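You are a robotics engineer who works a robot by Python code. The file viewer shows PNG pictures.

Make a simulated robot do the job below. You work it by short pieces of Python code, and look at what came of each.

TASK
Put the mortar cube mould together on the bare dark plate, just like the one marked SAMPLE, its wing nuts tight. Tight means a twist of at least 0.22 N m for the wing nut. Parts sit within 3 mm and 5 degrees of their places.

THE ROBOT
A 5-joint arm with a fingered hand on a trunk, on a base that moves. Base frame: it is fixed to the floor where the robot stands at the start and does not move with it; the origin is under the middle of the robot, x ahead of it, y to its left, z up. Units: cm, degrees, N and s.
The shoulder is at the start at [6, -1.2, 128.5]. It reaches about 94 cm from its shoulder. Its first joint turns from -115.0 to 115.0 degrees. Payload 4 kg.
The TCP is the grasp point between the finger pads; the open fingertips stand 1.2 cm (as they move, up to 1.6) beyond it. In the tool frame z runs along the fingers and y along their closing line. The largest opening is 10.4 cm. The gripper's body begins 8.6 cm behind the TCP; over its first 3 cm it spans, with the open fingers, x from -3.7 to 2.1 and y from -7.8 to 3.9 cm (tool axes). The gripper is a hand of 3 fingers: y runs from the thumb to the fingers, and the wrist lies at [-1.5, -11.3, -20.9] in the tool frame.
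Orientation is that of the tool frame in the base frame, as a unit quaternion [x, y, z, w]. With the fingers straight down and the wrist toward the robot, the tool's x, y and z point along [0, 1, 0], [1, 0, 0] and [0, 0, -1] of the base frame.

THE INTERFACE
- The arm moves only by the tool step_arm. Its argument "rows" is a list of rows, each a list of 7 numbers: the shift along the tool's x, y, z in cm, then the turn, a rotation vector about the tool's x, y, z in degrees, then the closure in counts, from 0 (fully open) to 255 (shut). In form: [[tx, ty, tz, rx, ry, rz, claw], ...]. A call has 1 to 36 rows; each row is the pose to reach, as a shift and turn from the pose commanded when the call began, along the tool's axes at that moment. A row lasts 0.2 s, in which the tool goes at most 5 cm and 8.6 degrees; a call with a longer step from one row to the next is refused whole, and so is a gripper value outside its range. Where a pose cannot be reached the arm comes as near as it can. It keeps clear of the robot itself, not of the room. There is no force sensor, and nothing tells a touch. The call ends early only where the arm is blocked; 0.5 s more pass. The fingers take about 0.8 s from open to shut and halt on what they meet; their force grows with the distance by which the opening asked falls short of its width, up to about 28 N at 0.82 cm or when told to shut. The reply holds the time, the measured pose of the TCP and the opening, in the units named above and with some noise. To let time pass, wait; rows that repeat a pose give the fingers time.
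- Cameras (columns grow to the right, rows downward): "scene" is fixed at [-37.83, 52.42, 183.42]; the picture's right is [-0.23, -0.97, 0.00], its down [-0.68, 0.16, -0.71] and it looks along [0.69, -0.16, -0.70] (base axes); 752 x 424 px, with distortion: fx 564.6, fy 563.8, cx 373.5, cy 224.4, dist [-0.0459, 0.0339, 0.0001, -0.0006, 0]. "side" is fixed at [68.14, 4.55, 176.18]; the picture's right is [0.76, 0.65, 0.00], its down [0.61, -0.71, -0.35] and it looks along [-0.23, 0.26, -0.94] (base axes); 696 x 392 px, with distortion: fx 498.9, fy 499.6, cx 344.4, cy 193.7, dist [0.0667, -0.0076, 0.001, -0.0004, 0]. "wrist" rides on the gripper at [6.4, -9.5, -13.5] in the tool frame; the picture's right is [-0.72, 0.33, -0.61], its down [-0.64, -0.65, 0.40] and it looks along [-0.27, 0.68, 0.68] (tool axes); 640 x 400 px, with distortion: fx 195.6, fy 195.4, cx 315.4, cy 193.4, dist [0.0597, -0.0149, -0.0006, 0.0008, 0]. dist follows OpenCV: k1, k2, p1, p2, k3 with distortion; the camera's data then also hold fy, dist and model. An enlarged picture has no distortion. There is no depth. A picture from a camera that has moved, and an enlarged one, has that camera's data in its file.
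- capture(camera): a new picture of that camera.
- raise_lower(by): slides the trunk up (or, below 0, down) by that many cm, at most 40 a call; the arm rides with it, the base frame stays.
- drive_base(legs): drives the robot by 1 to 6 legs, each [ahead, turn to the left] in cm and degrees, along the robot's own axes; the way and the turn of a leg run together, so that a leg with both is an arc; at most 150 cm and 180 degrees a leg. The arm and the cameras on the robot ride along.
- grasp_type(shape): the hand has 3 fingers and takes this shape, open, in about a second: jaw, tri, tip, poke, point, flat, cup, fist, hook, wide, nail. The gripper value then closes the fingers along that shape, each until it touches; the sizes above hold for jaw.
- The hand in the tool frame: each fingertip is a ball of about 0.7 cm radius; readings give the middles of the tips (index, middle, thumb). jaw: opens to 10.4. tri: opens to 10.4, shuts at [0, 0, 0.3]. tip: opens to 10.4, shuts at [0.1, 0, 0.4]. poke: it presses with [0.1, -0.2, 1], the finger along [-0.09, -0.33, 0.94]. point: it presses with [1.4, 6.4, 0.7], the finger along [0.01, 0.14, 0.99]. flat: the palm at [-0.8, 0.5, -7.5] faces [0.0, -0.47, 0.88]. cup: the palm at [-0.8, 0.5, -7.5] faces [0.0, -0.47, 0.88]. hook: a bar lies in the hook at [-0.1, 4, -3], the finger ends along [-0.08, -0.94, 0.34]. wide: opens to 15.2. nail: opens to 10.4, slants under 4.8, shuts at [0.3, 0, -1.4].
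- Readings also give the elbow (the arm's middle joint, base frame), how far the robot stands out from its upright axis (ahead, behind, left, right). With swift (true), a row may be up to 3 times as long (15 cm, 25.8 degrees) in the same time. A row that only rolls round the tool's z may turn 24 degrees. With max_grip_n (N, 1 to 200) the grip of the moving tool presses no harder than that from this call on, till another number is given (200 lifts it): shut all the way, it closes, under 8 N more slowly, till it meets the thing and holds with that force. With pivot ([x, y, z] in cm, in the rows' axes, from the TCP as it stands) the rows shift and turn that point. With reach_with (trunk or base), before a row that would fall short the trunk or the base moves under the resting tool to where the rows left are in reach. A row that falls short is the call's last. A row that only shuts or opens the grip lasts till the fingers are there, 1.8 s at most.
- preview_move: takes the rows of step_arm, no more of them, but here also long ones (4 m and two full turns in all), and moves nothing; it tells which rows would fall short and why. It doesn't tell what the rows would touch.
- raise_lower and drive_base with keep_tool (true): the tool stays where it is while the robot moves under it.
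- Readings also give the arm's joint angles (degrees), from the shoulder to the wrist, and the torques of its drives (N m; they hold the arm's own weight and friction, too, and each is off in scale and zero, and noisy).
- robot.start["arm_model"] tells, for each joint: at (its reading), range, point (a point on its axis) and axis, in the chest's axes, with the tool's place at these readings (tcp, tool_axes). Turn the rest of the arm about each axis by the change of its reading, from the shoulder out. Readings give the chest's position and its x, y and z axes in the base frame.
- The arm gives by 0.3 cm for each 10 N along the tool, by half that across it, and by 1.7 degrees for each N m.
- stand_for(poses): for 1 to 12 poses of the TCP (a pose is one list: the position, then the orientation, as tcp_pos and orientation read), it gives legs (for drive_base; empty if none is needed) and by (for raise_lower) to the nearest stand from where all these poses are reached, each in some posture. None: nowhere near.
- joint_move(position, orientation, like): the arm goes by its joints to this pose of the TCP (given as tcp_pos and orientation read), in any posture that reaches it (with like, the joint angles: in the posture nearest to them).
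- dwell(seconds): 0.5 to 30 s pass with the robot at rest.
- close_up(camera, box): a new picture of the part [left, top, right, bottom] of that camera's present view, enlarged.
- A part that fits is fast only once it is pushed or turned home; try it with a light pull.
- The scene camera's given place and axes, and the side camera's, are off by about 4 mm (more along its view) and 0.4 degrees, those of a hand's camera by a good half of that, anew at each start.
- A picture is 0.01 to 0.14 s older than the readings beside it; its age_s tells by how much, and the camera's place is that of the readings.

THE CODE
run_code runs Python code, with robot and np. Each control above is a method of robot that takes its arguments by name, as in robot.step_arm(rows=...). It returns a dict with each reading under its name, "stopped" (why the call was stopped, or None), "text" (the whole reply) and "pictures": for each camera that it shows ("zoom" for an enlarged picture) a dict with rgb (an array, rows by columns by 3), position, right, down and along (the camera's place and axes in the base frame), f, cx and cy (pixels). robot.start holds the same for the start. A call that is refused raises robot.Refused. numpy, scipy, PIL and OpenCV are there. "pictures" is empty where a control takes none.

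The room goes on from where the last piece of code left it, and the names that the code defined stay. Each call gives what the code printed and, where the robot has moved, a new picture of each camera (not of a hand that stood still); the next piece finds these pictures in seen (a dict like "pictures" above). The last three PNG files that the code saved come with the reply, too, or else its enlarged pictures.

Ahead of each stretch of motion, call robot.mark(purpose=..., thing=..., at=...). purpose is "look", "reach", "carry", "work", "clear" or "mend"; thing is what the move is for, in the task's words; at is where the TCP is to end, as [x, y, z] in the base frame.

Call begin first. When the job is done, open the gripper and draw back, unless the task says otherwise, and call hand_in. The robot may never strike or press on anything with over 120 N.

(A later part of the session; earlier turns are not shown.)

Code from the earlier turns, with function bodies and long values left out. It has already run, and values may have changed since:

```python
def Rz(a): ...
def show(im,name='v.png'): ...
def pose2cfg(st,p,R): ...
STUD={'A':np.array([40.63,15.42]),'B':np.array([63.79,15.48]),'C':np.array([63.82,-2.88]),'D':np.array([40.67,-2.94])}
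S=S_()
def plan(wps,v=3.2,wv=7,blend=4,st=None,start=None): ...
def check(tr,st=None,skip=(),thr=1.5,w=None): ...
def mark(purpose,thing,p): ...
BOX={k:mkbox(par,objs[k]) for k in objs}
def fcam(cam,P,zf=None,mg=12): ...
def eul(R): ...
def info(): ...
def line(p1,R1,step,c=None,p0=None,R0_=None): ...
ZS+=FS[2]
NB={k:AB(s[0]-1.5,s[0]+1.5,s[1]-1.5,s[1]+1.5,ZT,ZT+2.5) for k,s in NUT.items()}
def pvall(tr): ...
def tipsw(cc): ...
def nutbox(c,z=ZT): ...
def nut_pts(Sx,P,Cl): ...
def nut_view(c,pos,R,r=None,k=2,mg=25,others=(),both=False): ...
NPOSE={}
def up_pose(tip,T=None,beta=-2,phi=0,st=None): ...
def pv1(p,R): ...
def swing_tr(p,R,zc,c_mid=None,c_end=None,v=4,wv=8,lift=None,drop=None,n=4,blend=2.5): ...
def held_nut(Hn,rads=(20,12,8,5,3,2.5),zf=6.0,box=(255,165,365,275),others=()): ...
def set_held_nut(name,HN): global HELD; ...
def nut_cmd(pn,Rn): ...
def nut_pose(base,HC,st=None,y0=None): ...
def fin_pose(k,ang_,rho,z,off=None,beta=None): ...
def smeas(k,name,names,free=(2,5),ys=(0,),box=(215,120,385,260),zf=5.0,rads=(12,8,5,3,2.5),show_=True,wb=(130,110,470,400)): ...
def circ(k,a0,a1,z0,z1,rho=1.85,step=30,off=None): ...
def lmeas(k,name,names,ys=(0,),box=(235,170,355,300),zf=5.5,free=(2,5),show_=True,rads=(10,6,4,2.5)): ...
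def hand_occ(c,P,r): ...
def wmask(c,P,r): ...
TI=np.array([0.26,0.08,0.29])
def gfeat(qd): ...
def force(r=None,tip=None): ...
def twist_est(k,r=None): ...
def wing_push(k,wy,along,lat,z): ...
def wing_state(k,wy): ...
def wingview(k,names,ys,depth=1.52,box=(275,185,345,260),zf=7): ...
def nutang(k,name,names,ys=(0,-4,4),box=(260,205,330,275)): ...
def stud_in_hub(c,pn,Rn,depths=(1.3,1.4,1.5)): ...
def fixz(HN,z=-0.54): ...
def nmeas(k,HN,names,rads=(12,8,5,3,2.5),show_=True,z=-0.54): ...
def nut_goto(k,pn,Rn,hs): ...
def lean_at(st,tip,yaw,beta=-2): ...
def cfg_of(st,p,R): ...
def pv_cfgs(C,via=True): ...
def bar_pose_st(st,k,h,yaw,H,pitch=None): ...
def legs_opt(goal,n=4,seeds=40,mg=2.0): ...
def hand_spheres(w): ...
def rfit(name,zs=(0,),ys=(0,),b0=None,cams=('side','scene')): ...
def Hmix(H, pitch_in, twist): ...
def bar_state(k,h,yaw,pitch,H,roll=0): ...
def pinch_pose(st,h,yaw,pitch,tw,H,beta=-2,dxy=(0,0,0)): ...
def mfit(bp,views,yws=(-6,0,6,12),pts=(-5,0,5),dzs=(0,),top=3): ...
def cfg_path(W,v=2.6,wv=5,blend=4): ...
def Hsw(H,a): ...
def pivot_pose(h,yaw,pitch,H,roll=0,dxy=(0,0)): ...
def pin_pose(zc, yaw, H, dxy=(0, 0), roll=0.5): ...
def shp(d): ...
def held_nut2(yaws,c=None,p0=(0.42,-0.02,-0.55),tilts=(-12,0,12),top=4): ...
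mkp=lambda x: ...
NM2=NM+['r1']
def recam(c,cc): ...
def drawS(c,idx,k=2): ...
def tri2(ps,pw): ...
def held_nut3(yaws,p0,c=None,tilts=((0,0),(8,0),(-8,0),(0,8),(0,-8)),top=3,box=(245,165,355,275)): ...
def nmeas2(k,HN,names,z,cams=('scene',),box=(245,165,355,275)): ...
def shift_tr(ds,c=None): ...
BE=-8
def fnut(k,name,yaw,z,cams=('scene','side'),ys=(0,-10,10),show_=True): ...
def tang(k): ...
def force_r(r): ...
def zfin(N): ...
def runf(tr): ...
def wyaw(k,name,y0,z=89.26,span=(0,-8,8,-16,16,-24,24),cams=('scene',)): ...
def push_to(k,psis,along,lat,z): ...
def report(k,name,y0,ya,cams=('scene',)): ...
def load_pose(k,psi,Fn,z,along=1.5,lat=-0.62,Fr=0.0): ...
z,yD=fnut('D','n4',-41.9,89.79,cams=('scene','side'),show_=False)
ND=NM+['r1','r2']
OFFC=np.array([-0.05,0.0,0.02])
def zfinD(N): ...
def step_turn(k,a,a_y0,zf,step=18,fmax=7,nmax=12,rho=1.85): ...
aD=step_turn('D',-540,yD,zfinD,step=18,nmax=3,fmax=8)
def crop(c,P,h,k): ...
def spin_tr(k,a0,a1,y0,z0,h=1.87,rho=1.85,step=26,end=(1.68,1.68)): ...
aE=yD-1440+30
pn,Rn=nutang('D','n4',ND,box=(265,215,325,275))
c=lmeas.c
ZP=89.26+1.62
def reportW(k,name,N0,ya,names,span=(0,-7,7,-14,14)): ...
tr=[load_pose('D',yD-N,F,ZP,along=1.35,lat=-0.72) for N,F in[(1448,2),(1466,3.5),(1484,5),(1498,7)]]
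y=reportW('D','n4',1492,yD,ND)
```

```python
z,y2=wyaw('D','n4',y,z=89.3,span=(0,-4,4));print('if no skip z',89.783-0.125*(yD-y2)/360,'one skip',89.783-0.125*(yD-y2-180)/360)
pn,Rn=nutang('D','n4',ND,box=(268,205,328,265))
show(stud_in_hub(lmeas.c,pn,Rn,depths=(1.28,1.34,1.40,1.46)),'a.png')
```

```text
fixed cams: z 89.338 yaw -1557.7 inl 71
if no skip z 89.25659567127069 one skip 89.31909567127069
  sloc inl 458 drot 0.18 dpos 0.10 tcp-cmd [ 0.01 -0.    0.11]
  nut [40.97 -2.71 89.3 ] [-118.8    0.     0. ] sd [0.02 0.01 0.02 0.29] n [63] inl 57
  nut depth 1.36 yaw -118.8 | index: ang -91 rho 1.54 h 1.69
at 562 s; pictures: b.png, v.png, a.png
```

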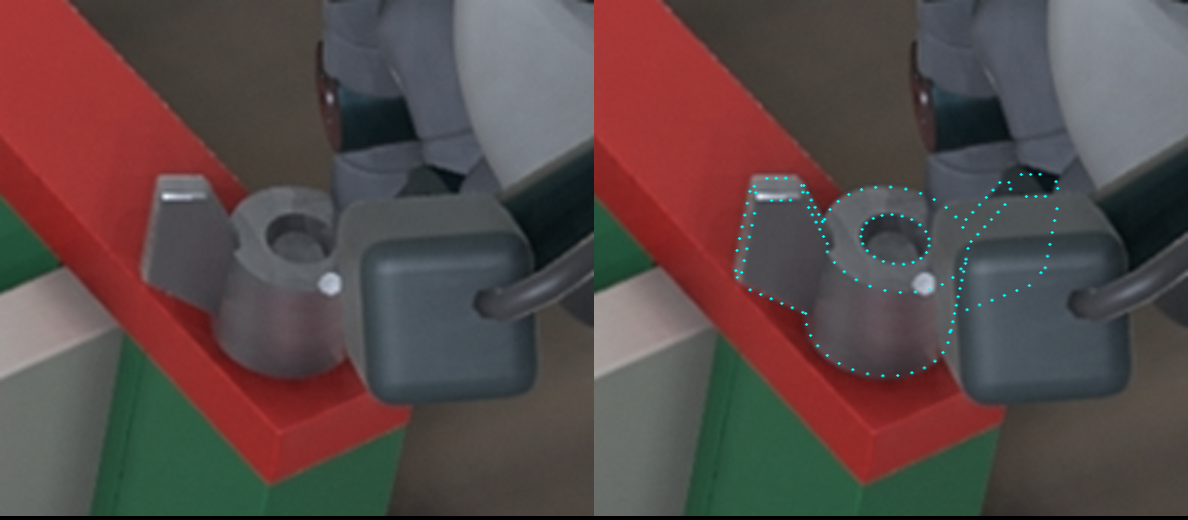

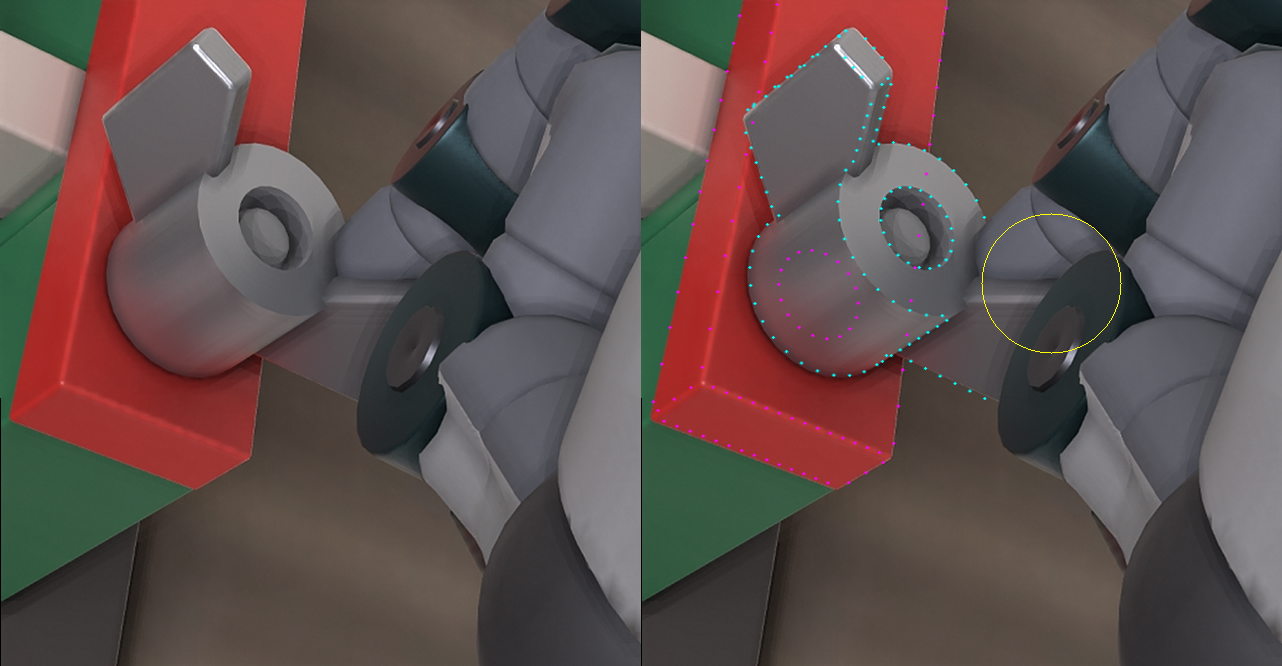

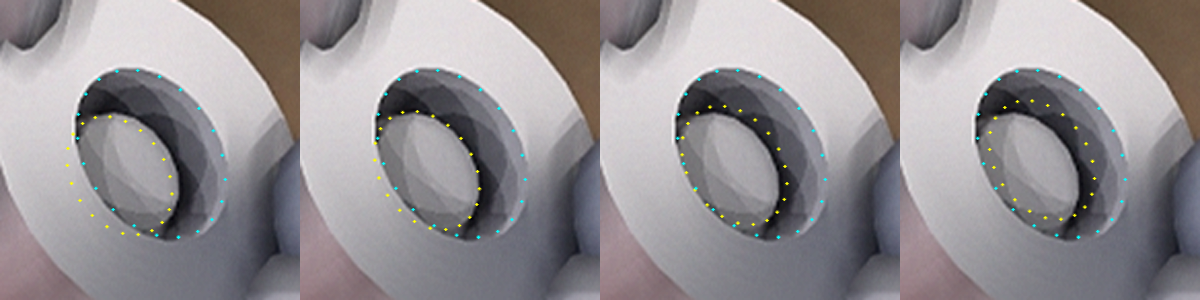

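```python
hop=[(*fin_pose('D',a,rho,z),0) for a,rho,z in[(-84,1.7,91.4),(-78,1.6,92.4),(-70,0.8,93.0),(112,0.7,93.05),(114,1.7,92.8),(112,1.9,91.9),(106,1.85,91.15)]]
a_now=106-1440
tr=spin_tr('D',a_now,yD-1440+30,yD,89.783,h=1.8,rho=1.8,step=24,end=(1.62,1.66))
tr2=[load_pose('D',yD-N,F,ZP,along=1.35,lat=-0.72) for N,F in[(1456,2.5),(1472,4),(1486,5.5)]]
mark('reach','wing nut',hop[-1][0]);runf(hop)
mark('work','wing nut',tr2[-1][0]);runf(tr+tr2)
y=reportW('D','n4',1490,yD,ND)
```

```text
sloc inl 469 drot 0.17 dpos 0.13 tcp-cmd [0.11 0.01 0.04]
  nut [40.95 -2.7  89.29] [-89.24   0.     0.  ] sd [0.03 0.03 0.04 0.44] n [52] inl 52
  nut depth 1.37 yaw -89.2 | index: ang -61 rho 1.78 h 1.52
  turned 1488, twist from the drives 0.11 N m
  F [4.94 4.13 0.45] normal 5.0 radial -4.1 | tip along 1.53 lat -0.83 z 90.84 [0.06, 0.72, 0.49] [-0.37 -0.65  0.34  0.1  -0.09]
at 566 s; pictures: scene, wrist, side, v.png
```

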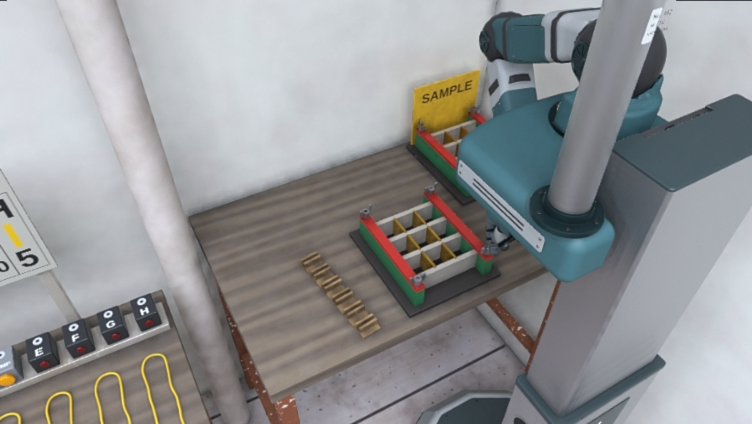

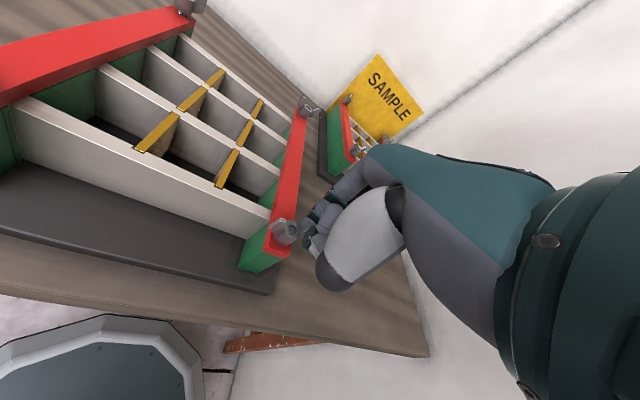

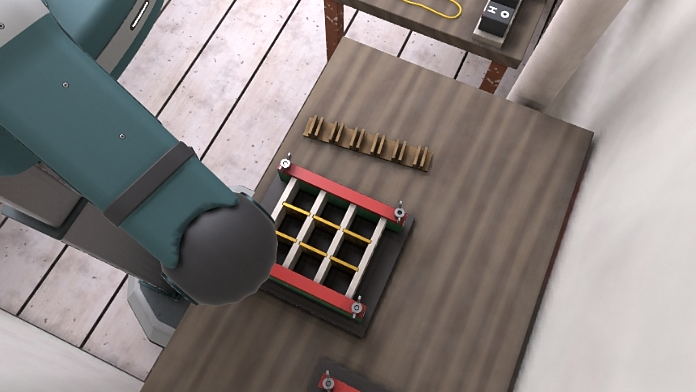

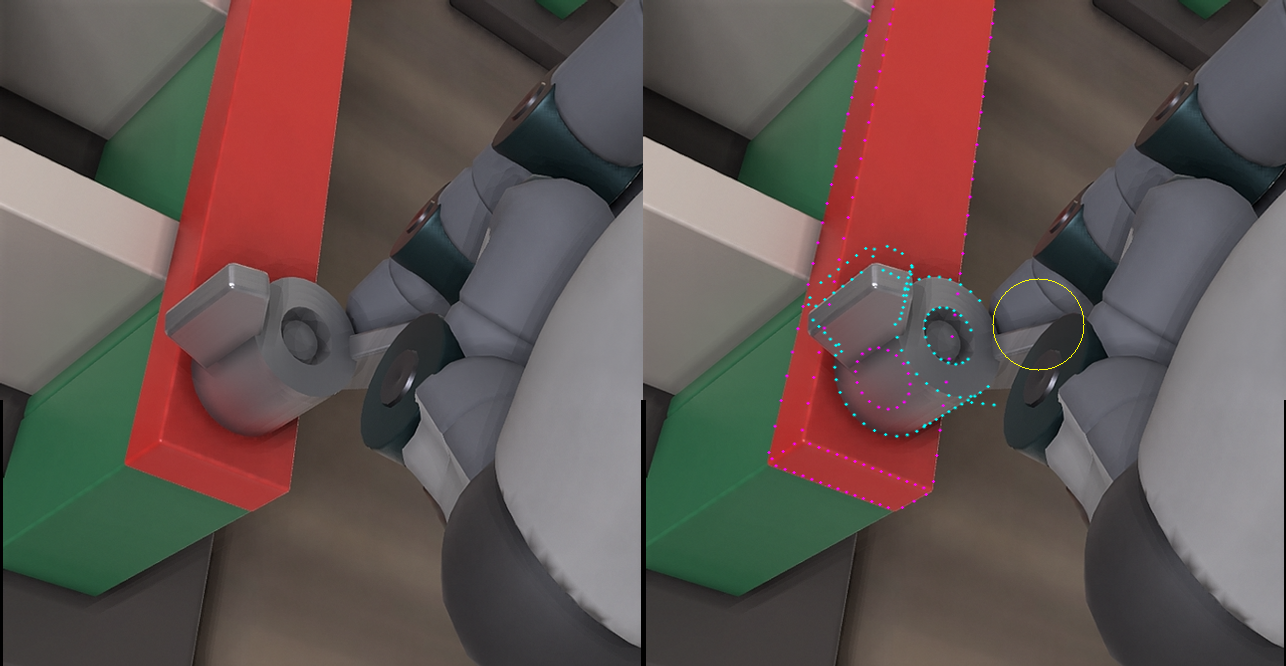

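```python
tr=[load_pose('D',yD-N,F,ZP+0.05,along=1.4,lat=-0.62) for N,F in[(1494,8),(1506,11),(1518,13.5)]]
runf(tr);y=reportW('D','n4',1510,yD,ND,span=(0,-6,6,-12,12,18,-18))
```

```text
sloc inl 479 drot 0.12 dpos 0.12 tcp-cmd [ 0.46 -0.09  0.05]
  nut [40.98 -2.74 89.25] [-109.83    0.      0.  ] sd [0.02 0.02 0.03 0.41] n [82] inl 78
  nut depth 1.42 yaw -109.8 | index: ang -83 rho 1.55 h 1.57
  turned 1508, twist from the drives 0.21 N m
  F [12.93  3.75  0.37] normal 10.9 radial -7.9 | tip along 1.36 lat -0.59 z 90.91 [0.23, 1.01, 0.58] [-0.49 -1.46  0.8   0.23 -0.12]
at 567 s; pictures: scene, wrist, side, v.png
```

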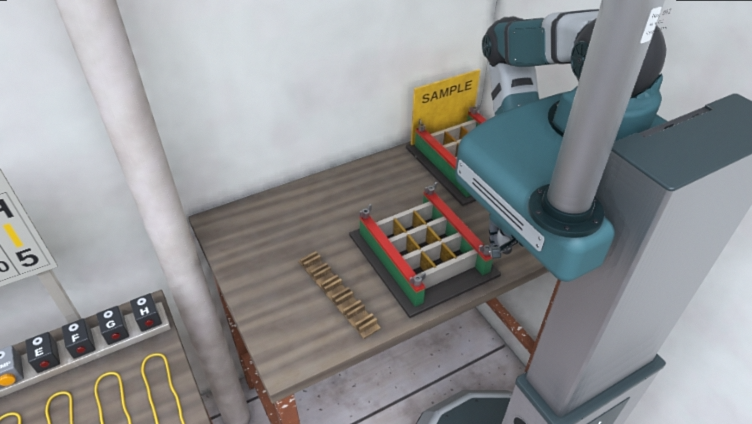

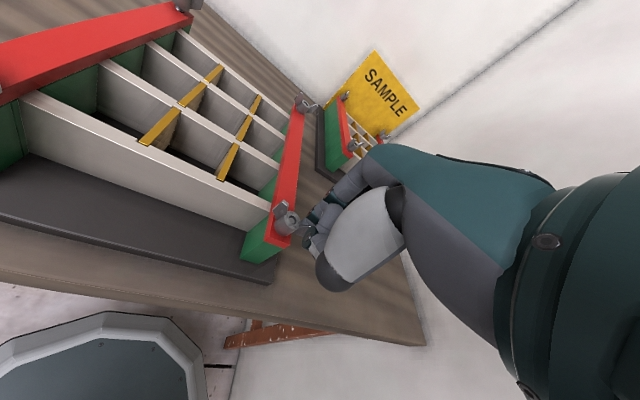

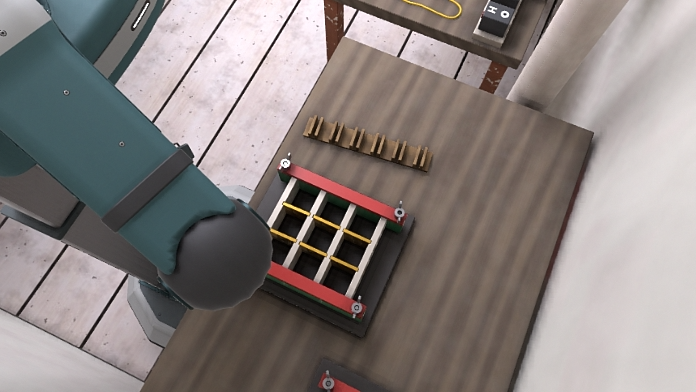

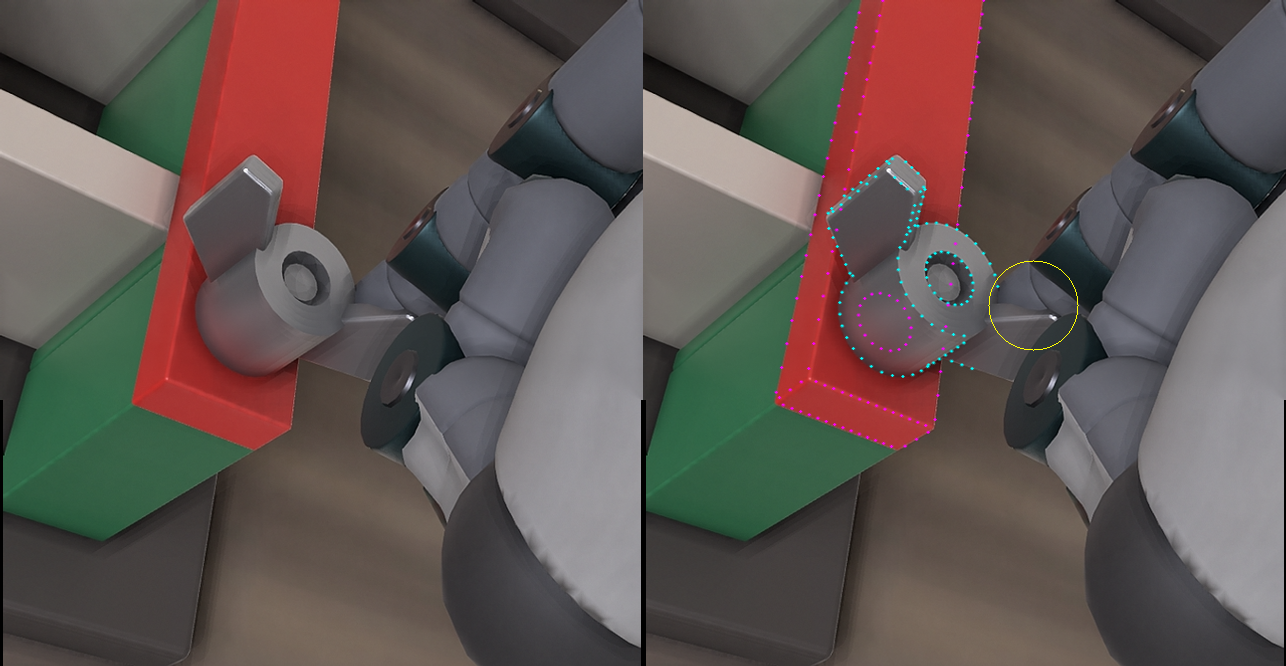

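```python
tr=[load_pose('D',yD-N,F,ZP+0.05,along=al,lat=la) for N,F,al,la in[(1528,16,1.42,-0.6),(1538,19.5,1.42,-0.55),(1546,22.5,1.45,-0.52)]]
runf(tr);y=reportW('D','n4',1530,yD,ND,span=(0,-6,6,-12,12));info()
```

```text
sloc inl 521 drot 0.17 dpos 0.06 tcp-cmd [ 0.97 -0.38  0.05]
  nut [41.02 -2.74 89.23] [-124.82    0.      0.  ] sd [0.03 0.02 0.04 0.51] n [71] inl 69
  nut depth 1.43 yaw -124.8 | index: ang -103 rho 1.23 h 1.54
  turned 1523, twist from the drives 0.27 N m
  F [21.18 -6.35 -3.67] normal 21.0 radial -6.9 | tip along 1.21 lat -0.41 z 90.85 [0.23, 1.01, 0.58] [-0.42 -2.62  1.51  0.44 -0.1 ]
t 568.3 St(22.12,-0.62,h=0.74,z=146.8) p [38.61 -3.43 91.19] meas-cmd [ 0.9  -0.47  0.08] [-0.14 -0.83 -0.65] w 0.0 q [  15.9  108.6  128.8 -103.3    0. ] tq [-1.29  1.51 16.41  3.28 -0.16] tips [ 0.23  1.01  0.58 -0.93 -0.39 -4.72  0.56 -0.44 -4.17]
at 568 s; pictures: scene, wrist, side, v.png
```

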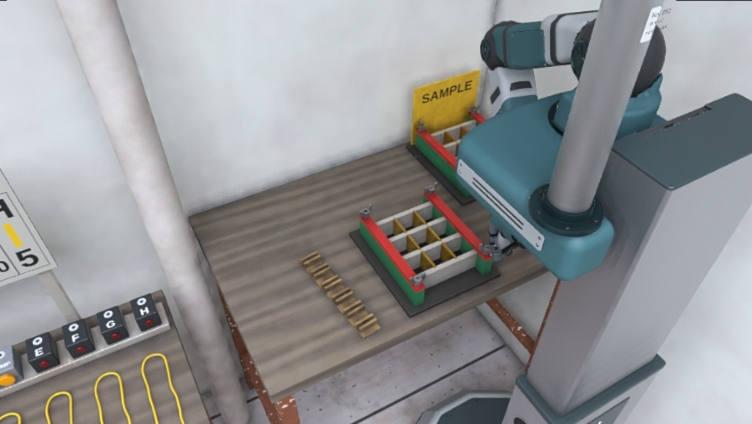

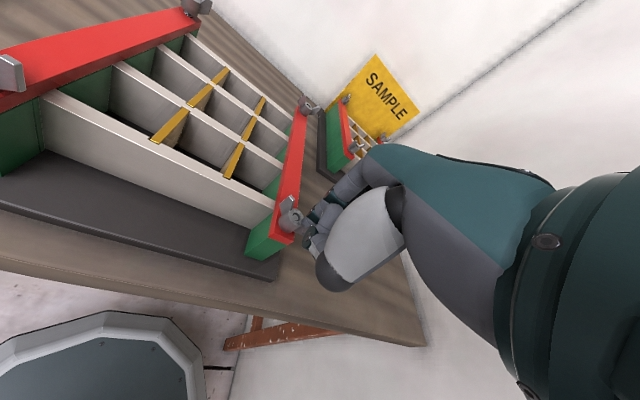

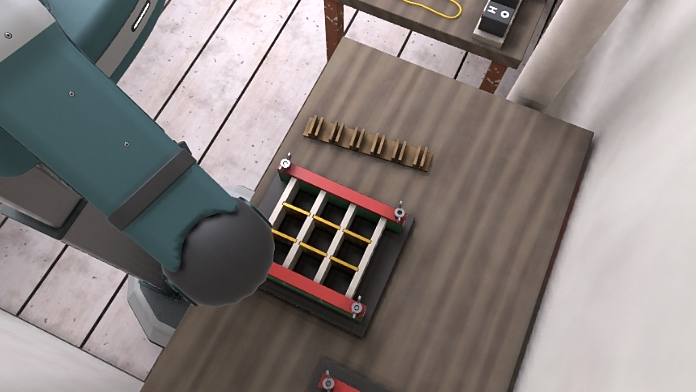

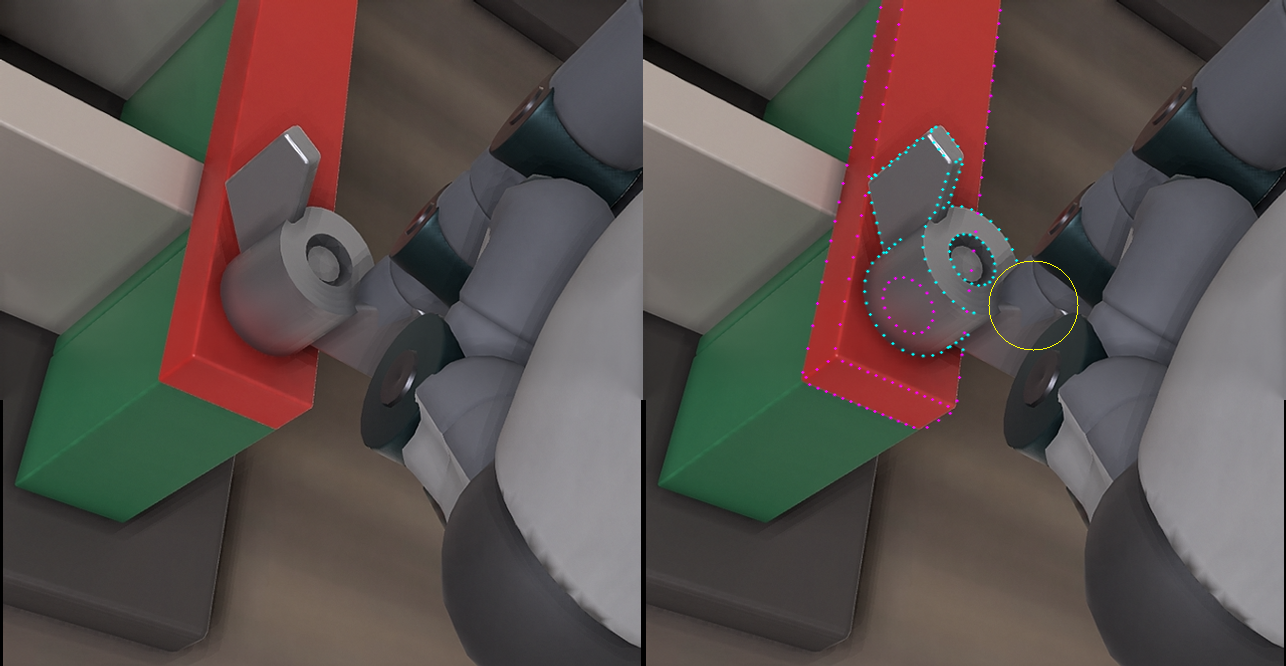

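```python
tr=[load_pose('D',yD-N,F,ZP+0.05,along=al,lat=la) for N,F,al,la in[(1550,24.5,1.62,-0.5),(1555,27,1.72,-0.48)]]
print([(t[0]-S.p).round(2) for t in tr])
runf(tr);y=reportW('D','n4',1534,yD,ND,span=(0,-6,6,-12,12));info()
```

```text
[array([-0.24,  0.07,  0.  ]), array([-0.42,  0.23,  0.  ])]
  sloc inl 514 drot 0.10 dpos 0.08 tcp-cmd [ 1.24 -0.64  0.07]
  nut [40.96 -2.73 89.27] [-139.11    0.      0.  ] sd [0.03 0.02 0.03 0.42] n [68] inl 66
  nut depth 1.39 yaw -139.1 | index: ang -120 rho 1.35 h 1.66
  turned 1538, twist from the drives 0.43 N m
  F [ 24.48 -21.17  -3.05] normal 32.0 radial -4.6 | tip along 1.31 lat -0.38 z 91.00 [0.15, 0.75, 0.46] [ 0.25 -2.97  1.71  0.57  0.06]
t 569.3 St(22.12,-0.62,h=0.74,z=146.8) p [38.19 -3.2  91.19] meas-cmd [ 1.21 -0.63  0.15] [-0.34 -1.04 -0.19] w 0.0 q [  15.3  109.1  128.8 -104.1   -0.3] tq [-3.19  5.18 19.34  4.8   0.37] tips [ 0.15  0.75  0.46 -0.93 -0.39 -4.72  0.56 -0.44 -4.17]
at 569 s; pictures: scene, wrist, side, v.png
```

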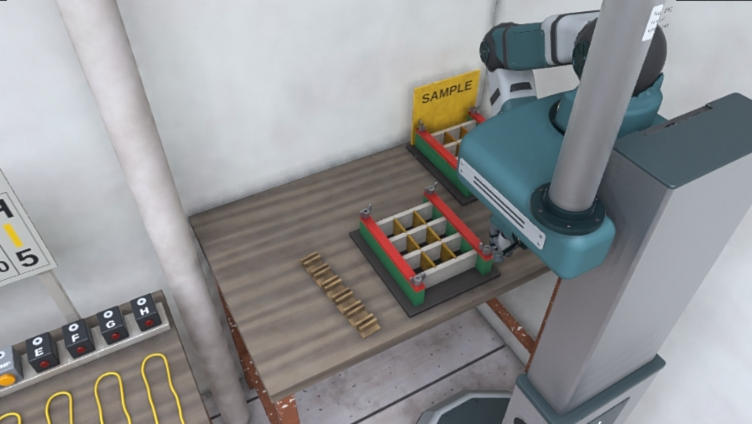

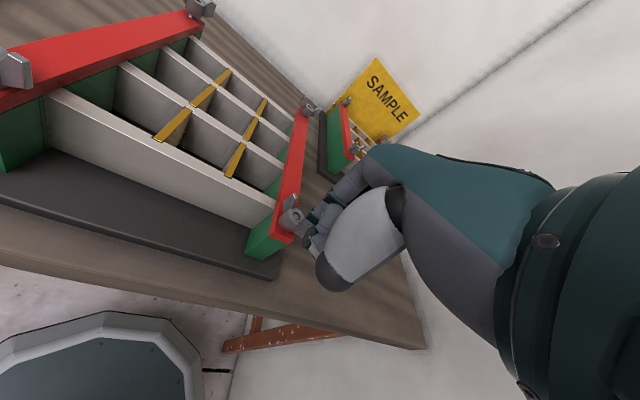

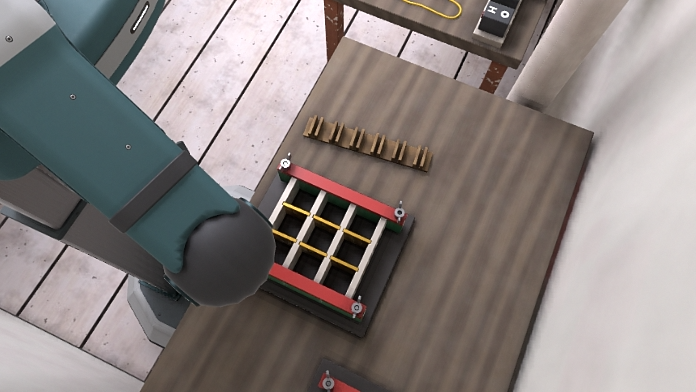

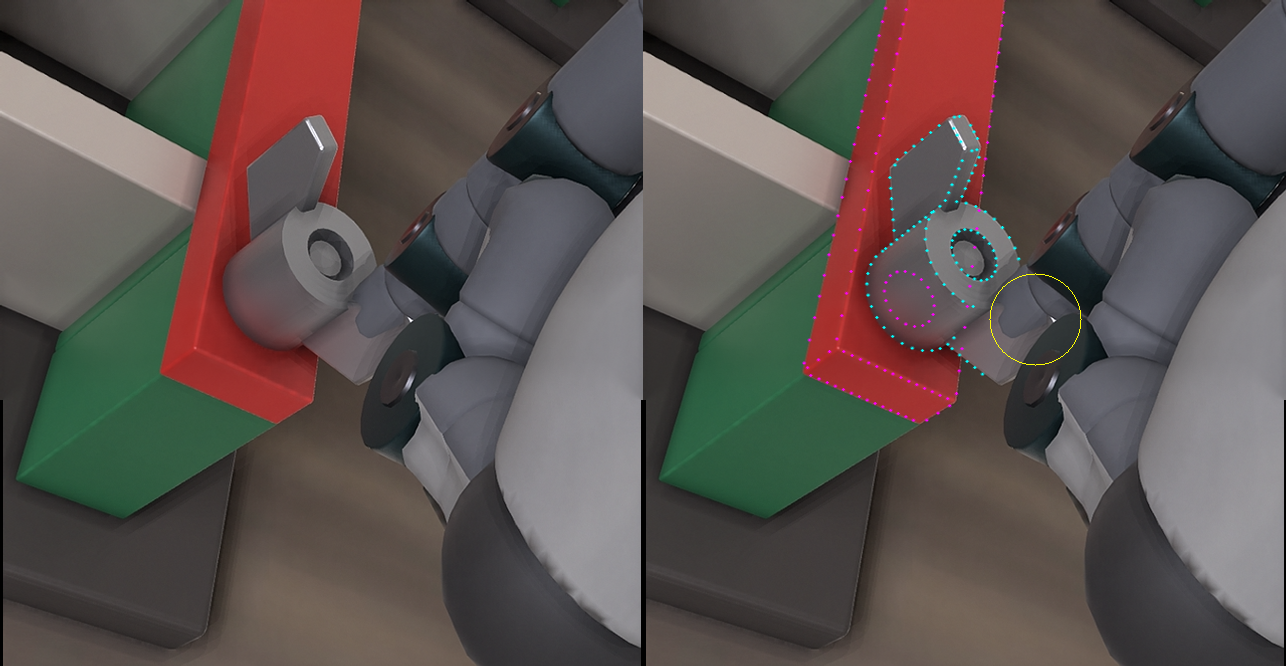

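```python
yDf=y
rel=[wing_push('D',yDf,al,la,zz) for al,la,zz in[(1.9,0.1,ZP),(1.8,-0.8,ZP),(1.75,-1.45,ZP+0.3),(1.75,-1.6,ZP+1.5)]]
print([(t[0]-S.p).round(2) for t in rel])
PH=0
def fin_pose(k,ang_,rho,z,off=None,beta=None):
    off=OFFC if off is None else off
    a=np.radians(ang_);return up_pose(np.array([*(STUD[k]+rho*np.array([np.cos(a),np.sin(a)])),z])-off,TI,BE if beta is None else beta,phi=PH)
zB,yB=fnut('B','n2',108.5,89.79,cams=('scene','side'),show_=False)
BE=-13;PH=-7;OFFC=np.array([0.03,-0.12,0.12])
aB=yB+58;ZB=89.79+1.75
pB,RB_=fin_pose('B',aB,2.0,ZB);print(up_pose.y);p0,R0_=rel[-1][:2];a0,r0=pose2cfg(S.st,p0,R0_);a1,r1=pose2cfg(S.st,pB,RB_)
tr=plan([(p0+[0.3,0.2,1.7],a0,r0,0),((p0+pB)/2+[0,0,2.6],(a0+a1)/2,(r0+r1)/2,0),(pB+[-0.8,-0.6,2.8],a1,r1,0),(pB+[0,0,1.4],a1,r1,0),(pB,a1,r1,0)],v=3.4,wv=7,blend=1.2,start=[*p0,a0,r0,0])
for p,R,_ in rel+tr: print((p+R@TI).round(1),end=' ')
print(pvall(rel+tr+circ('B',aB,aB-360,ZB,ZB,rho=1.7)))
check(tr+circ('B',aB,aB-360,ZB,ZB,rho=1.7),skip=tuple(BOX)+tuple(NB)+('studA','studB','studC','studD'),thr=4,w=0)
```

```text
[array([ 1.14, -0.92, -0.05]), array([ 1.8 , -1.54, -0.05]), array([ 2.26, -1.99,  0.25]), array([ 2.36, -2.1 ,  1.45])]
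  fixed cams: z 89.780 yaw 108.3 inl 180
12.554014541335539
[39.5 -3.9 90.9] [40.2 -4.5 90.9] [40.7 -5.  91.2] [40.8 -5.1 92.4] [40.9 -5.  93.2] [42.3 -3.6 94.1] [44.6 -1.3 94.2] [47.   1.1 94.3] [49.3  3.5 94.4] [51.7  5.9 94.5] [54.   8.2 94.4] [56.4 10.6 94.4] [58.7 13.  94.3] [61.1 15.3 94.1] [62.2 16.3 92.3] [62.2 16.3 91.4] every row is in reach
24 rows q [ -20.   84.  104. -101.   -0.] [ 19. 103. 134. -62.   9.] OK {}
at 569 s; pictures: scene, wrist, side, 3350_zoom.png, 3351_zoom.png, 3352_zoom.png
```

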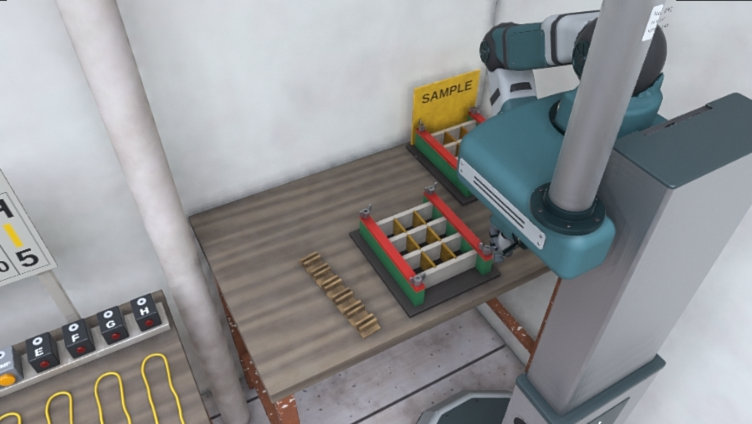

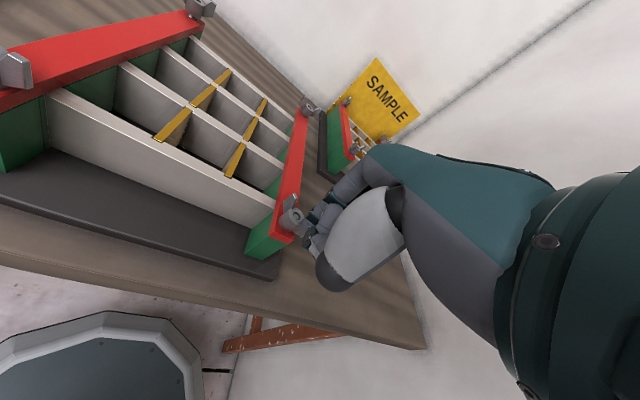

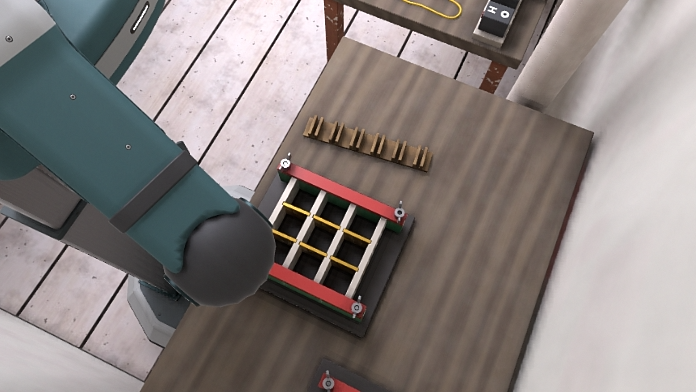

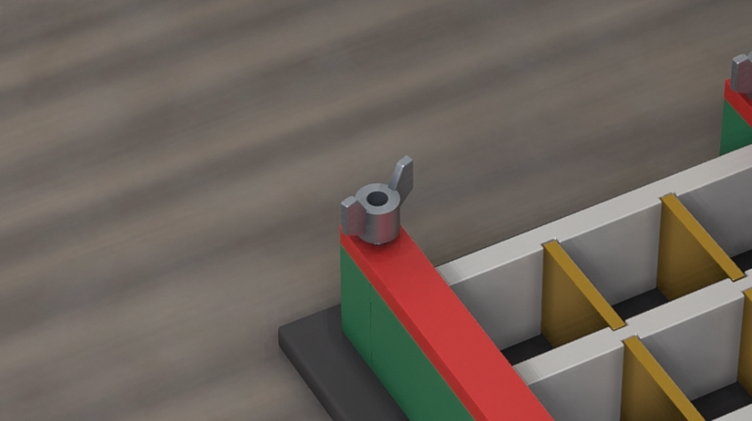

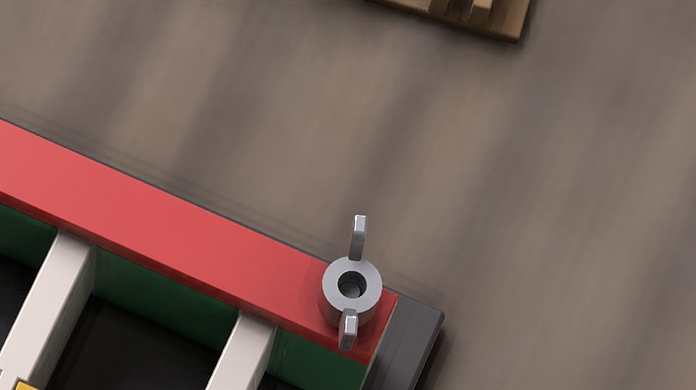

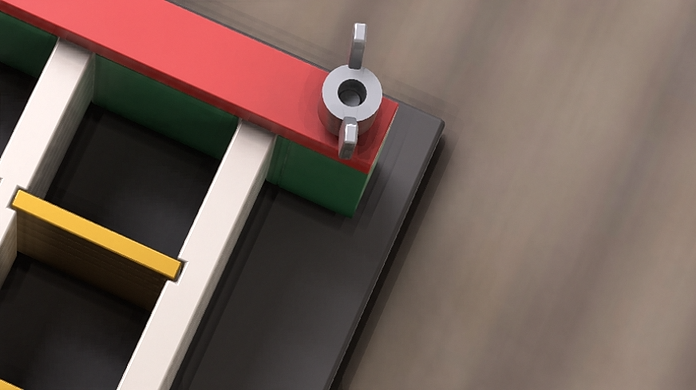

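```python
pre=line(rel[0][0],rel[0][1],0.6)[:-1]
mark('clear','wing nut',rel[-1][0]);runf(pre+rel)
mark('reach','wing nut',pB);runf(tr);info()
zD,yD2=fnut('D','n4',yDf,89.25,cams=('scene','side'),show_=False);print('D turned',yD-yD2)
pn,Rn=lmeas('B','n2',NM2)
cs=fcam('scene',nutbox(STUD['B'],ZS-1),6,14);show(nut_view(cs,*NPOSE['n2'],k=3,mg=60,both=False),'b.png');print(tipsw(lmeas.c)[0]-[*STUD['B'],89.785])
```

```text
t 574.3 St(22.12,-0.62,h=0.74,z=146.8) p [62.1  15.94 91.65] meas-cmd [-0.07  0.13  0.14] [ 0.09  0.11 -0.03] w 0.0 q [-19.4  88.  109.1 -67.4   9. ] tq [ -0.54 -12.36   0.3   -0.88   0.14] tips [ 0.24  0.03  0.34 -0.93 -0.39 -4.72  0.61 -0.38 -4.14]
  fixed cams: z 89.289 yaw -1578.3 inl 175
D turned 1536.6553850359066
  sloc inl 205 drot 0.20 dpos 0.20 tcp-cmd [-0.    0.04  0.08]
  nut [64.15 15.66 89.7 ] [105.32   0.     0.  ] sd [0.03 1.03] n [14] inl 16
  nut depth 0.96 yaw 105.3 | index: ang 163 rho 2.12 h 1.75
[-2.03  0.62  1.67]
at 574 s; pictures: scene, wrist, side, v.png, b.png
```

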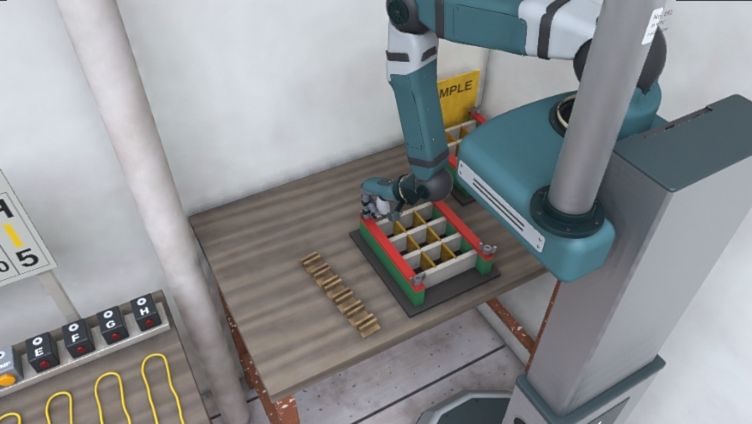

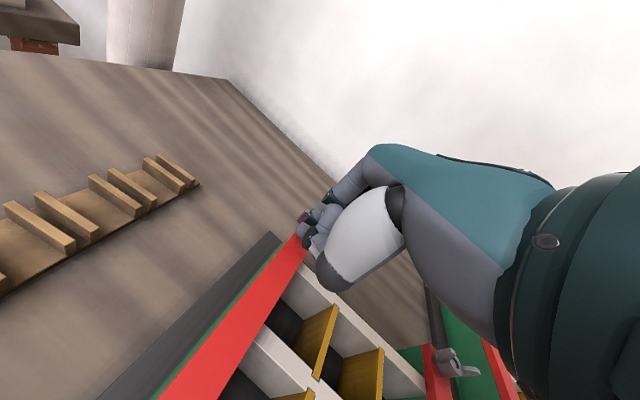

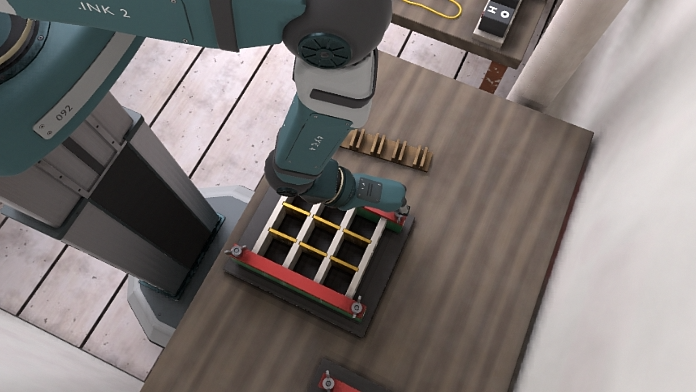

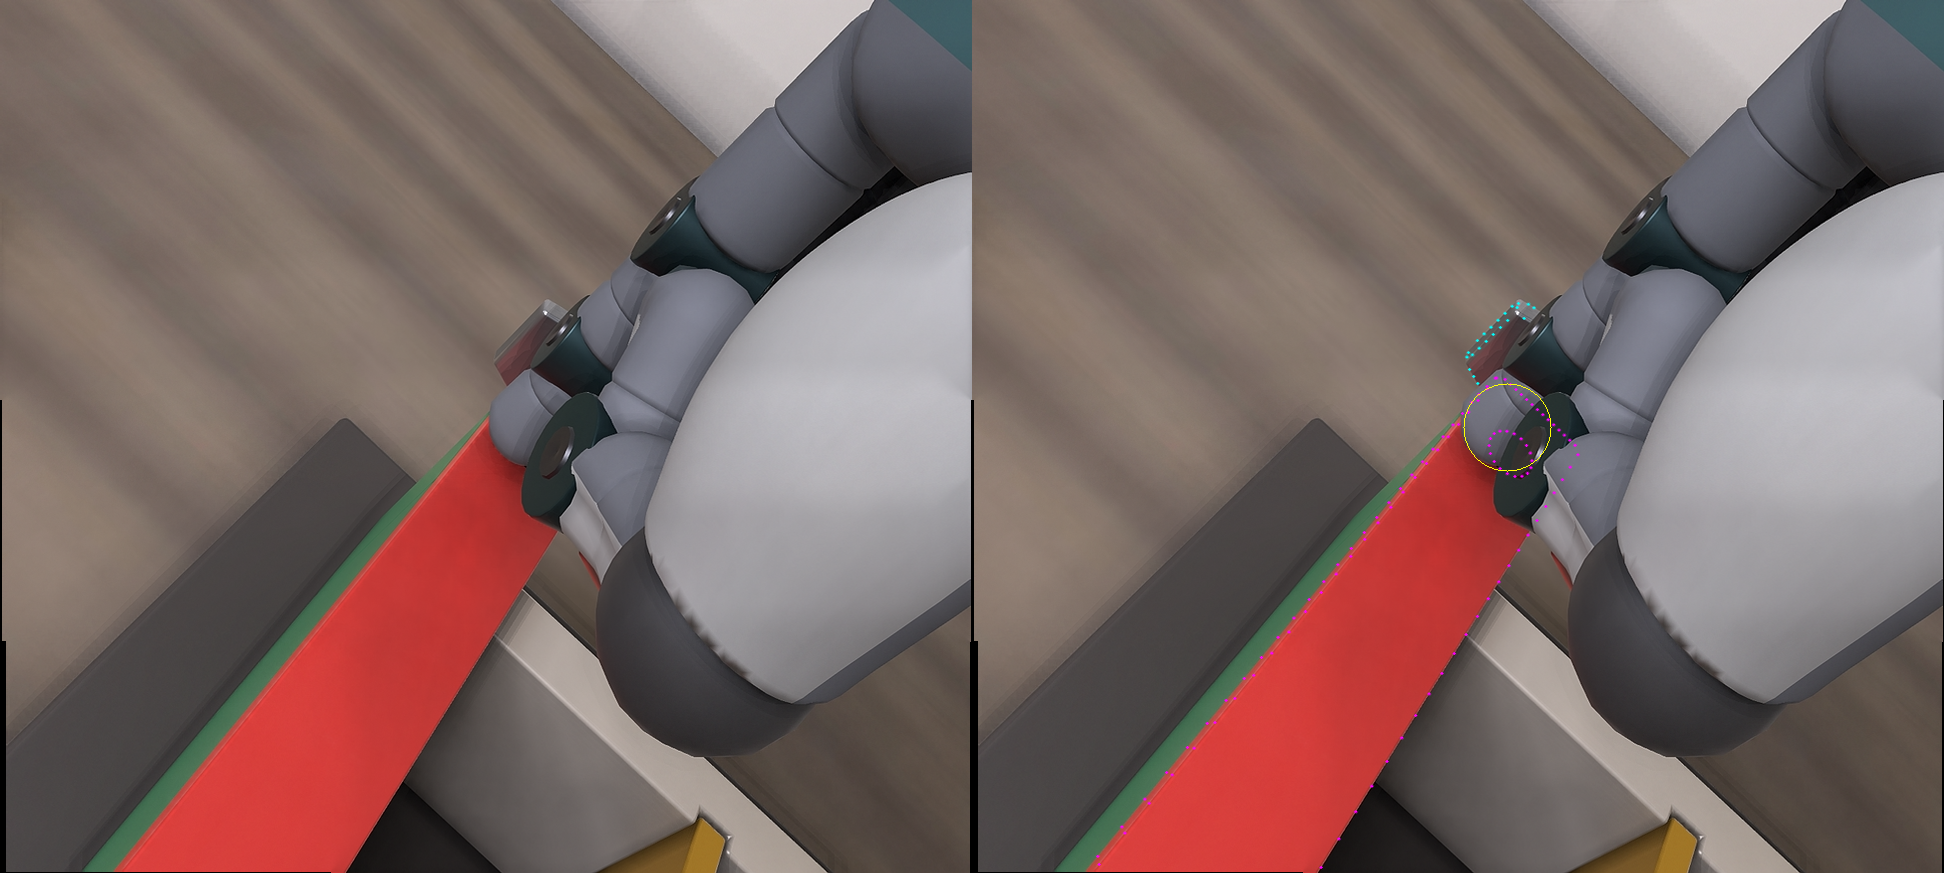

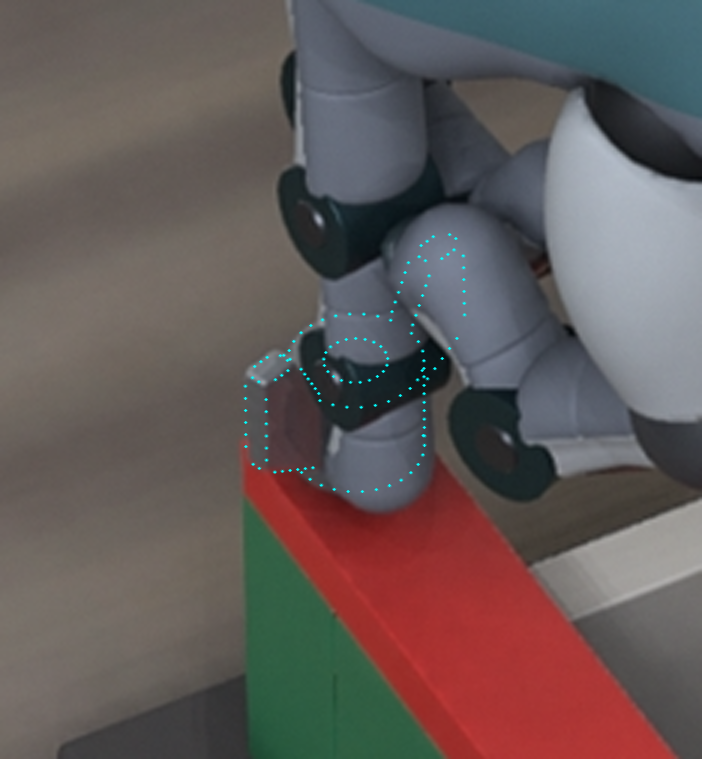

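```python
OFFC=np.array([0.0,0.0,0.07])
def runB(N0,N1,step=28,h=1.77):
    n=int(np.ceil((N1-N0)/step));return [load_pose('B',yB-N,2.3,89.785+h-0.125*max(N,0)/360,along=1.56,lat=-0.85) for N in np.linspace(N0,N1,n+1)[1:]]
tr=[(*fin_pose('B',yB+43,1.8,89.785+1.77),0)]+runB(-15,830);print(len(tr))
mark('work','wing nut',tr[-1][0]);runf(tr);info()
z,y=wyaw('B','n2',yB-830,z=89.5);print('turned',yB-y,'expected z',89.785-0.125*(yB-y)/360);wing_state('B',y)
```

```text
32
t 581.2 St(22.12,-0.62,h=0.74,z=146.8) p [65.6  16.08 91.43] meas-cmd [-0.06  0.14  0.13] [-0.2   0.14  0.05] w 0.0 q [-18.1  87.4 104.3 -62.    8.8] tq [  0.96 -12.63  -1.33  -0.97  -0.03] tips [ 0.24 -0.09  0.22 -0.93 -0.39 -4.72  0.61 -0.38 -4.14]
  fixed cams: z 89.498 yaw -718.2 inl 64
turned 826.5327053216969 expected z 89.49800947731885
  F [-2.    2.66  1.52] normal 2.7 radial -1.9 | tip along 1.32 lat -0.78 z 91.35 [0.24, -0.09, 0.22] [-0.13  0.13  0.01 -0.08 -0.07]
at 581 s; pictures: scene, wrist, side, b.png
```

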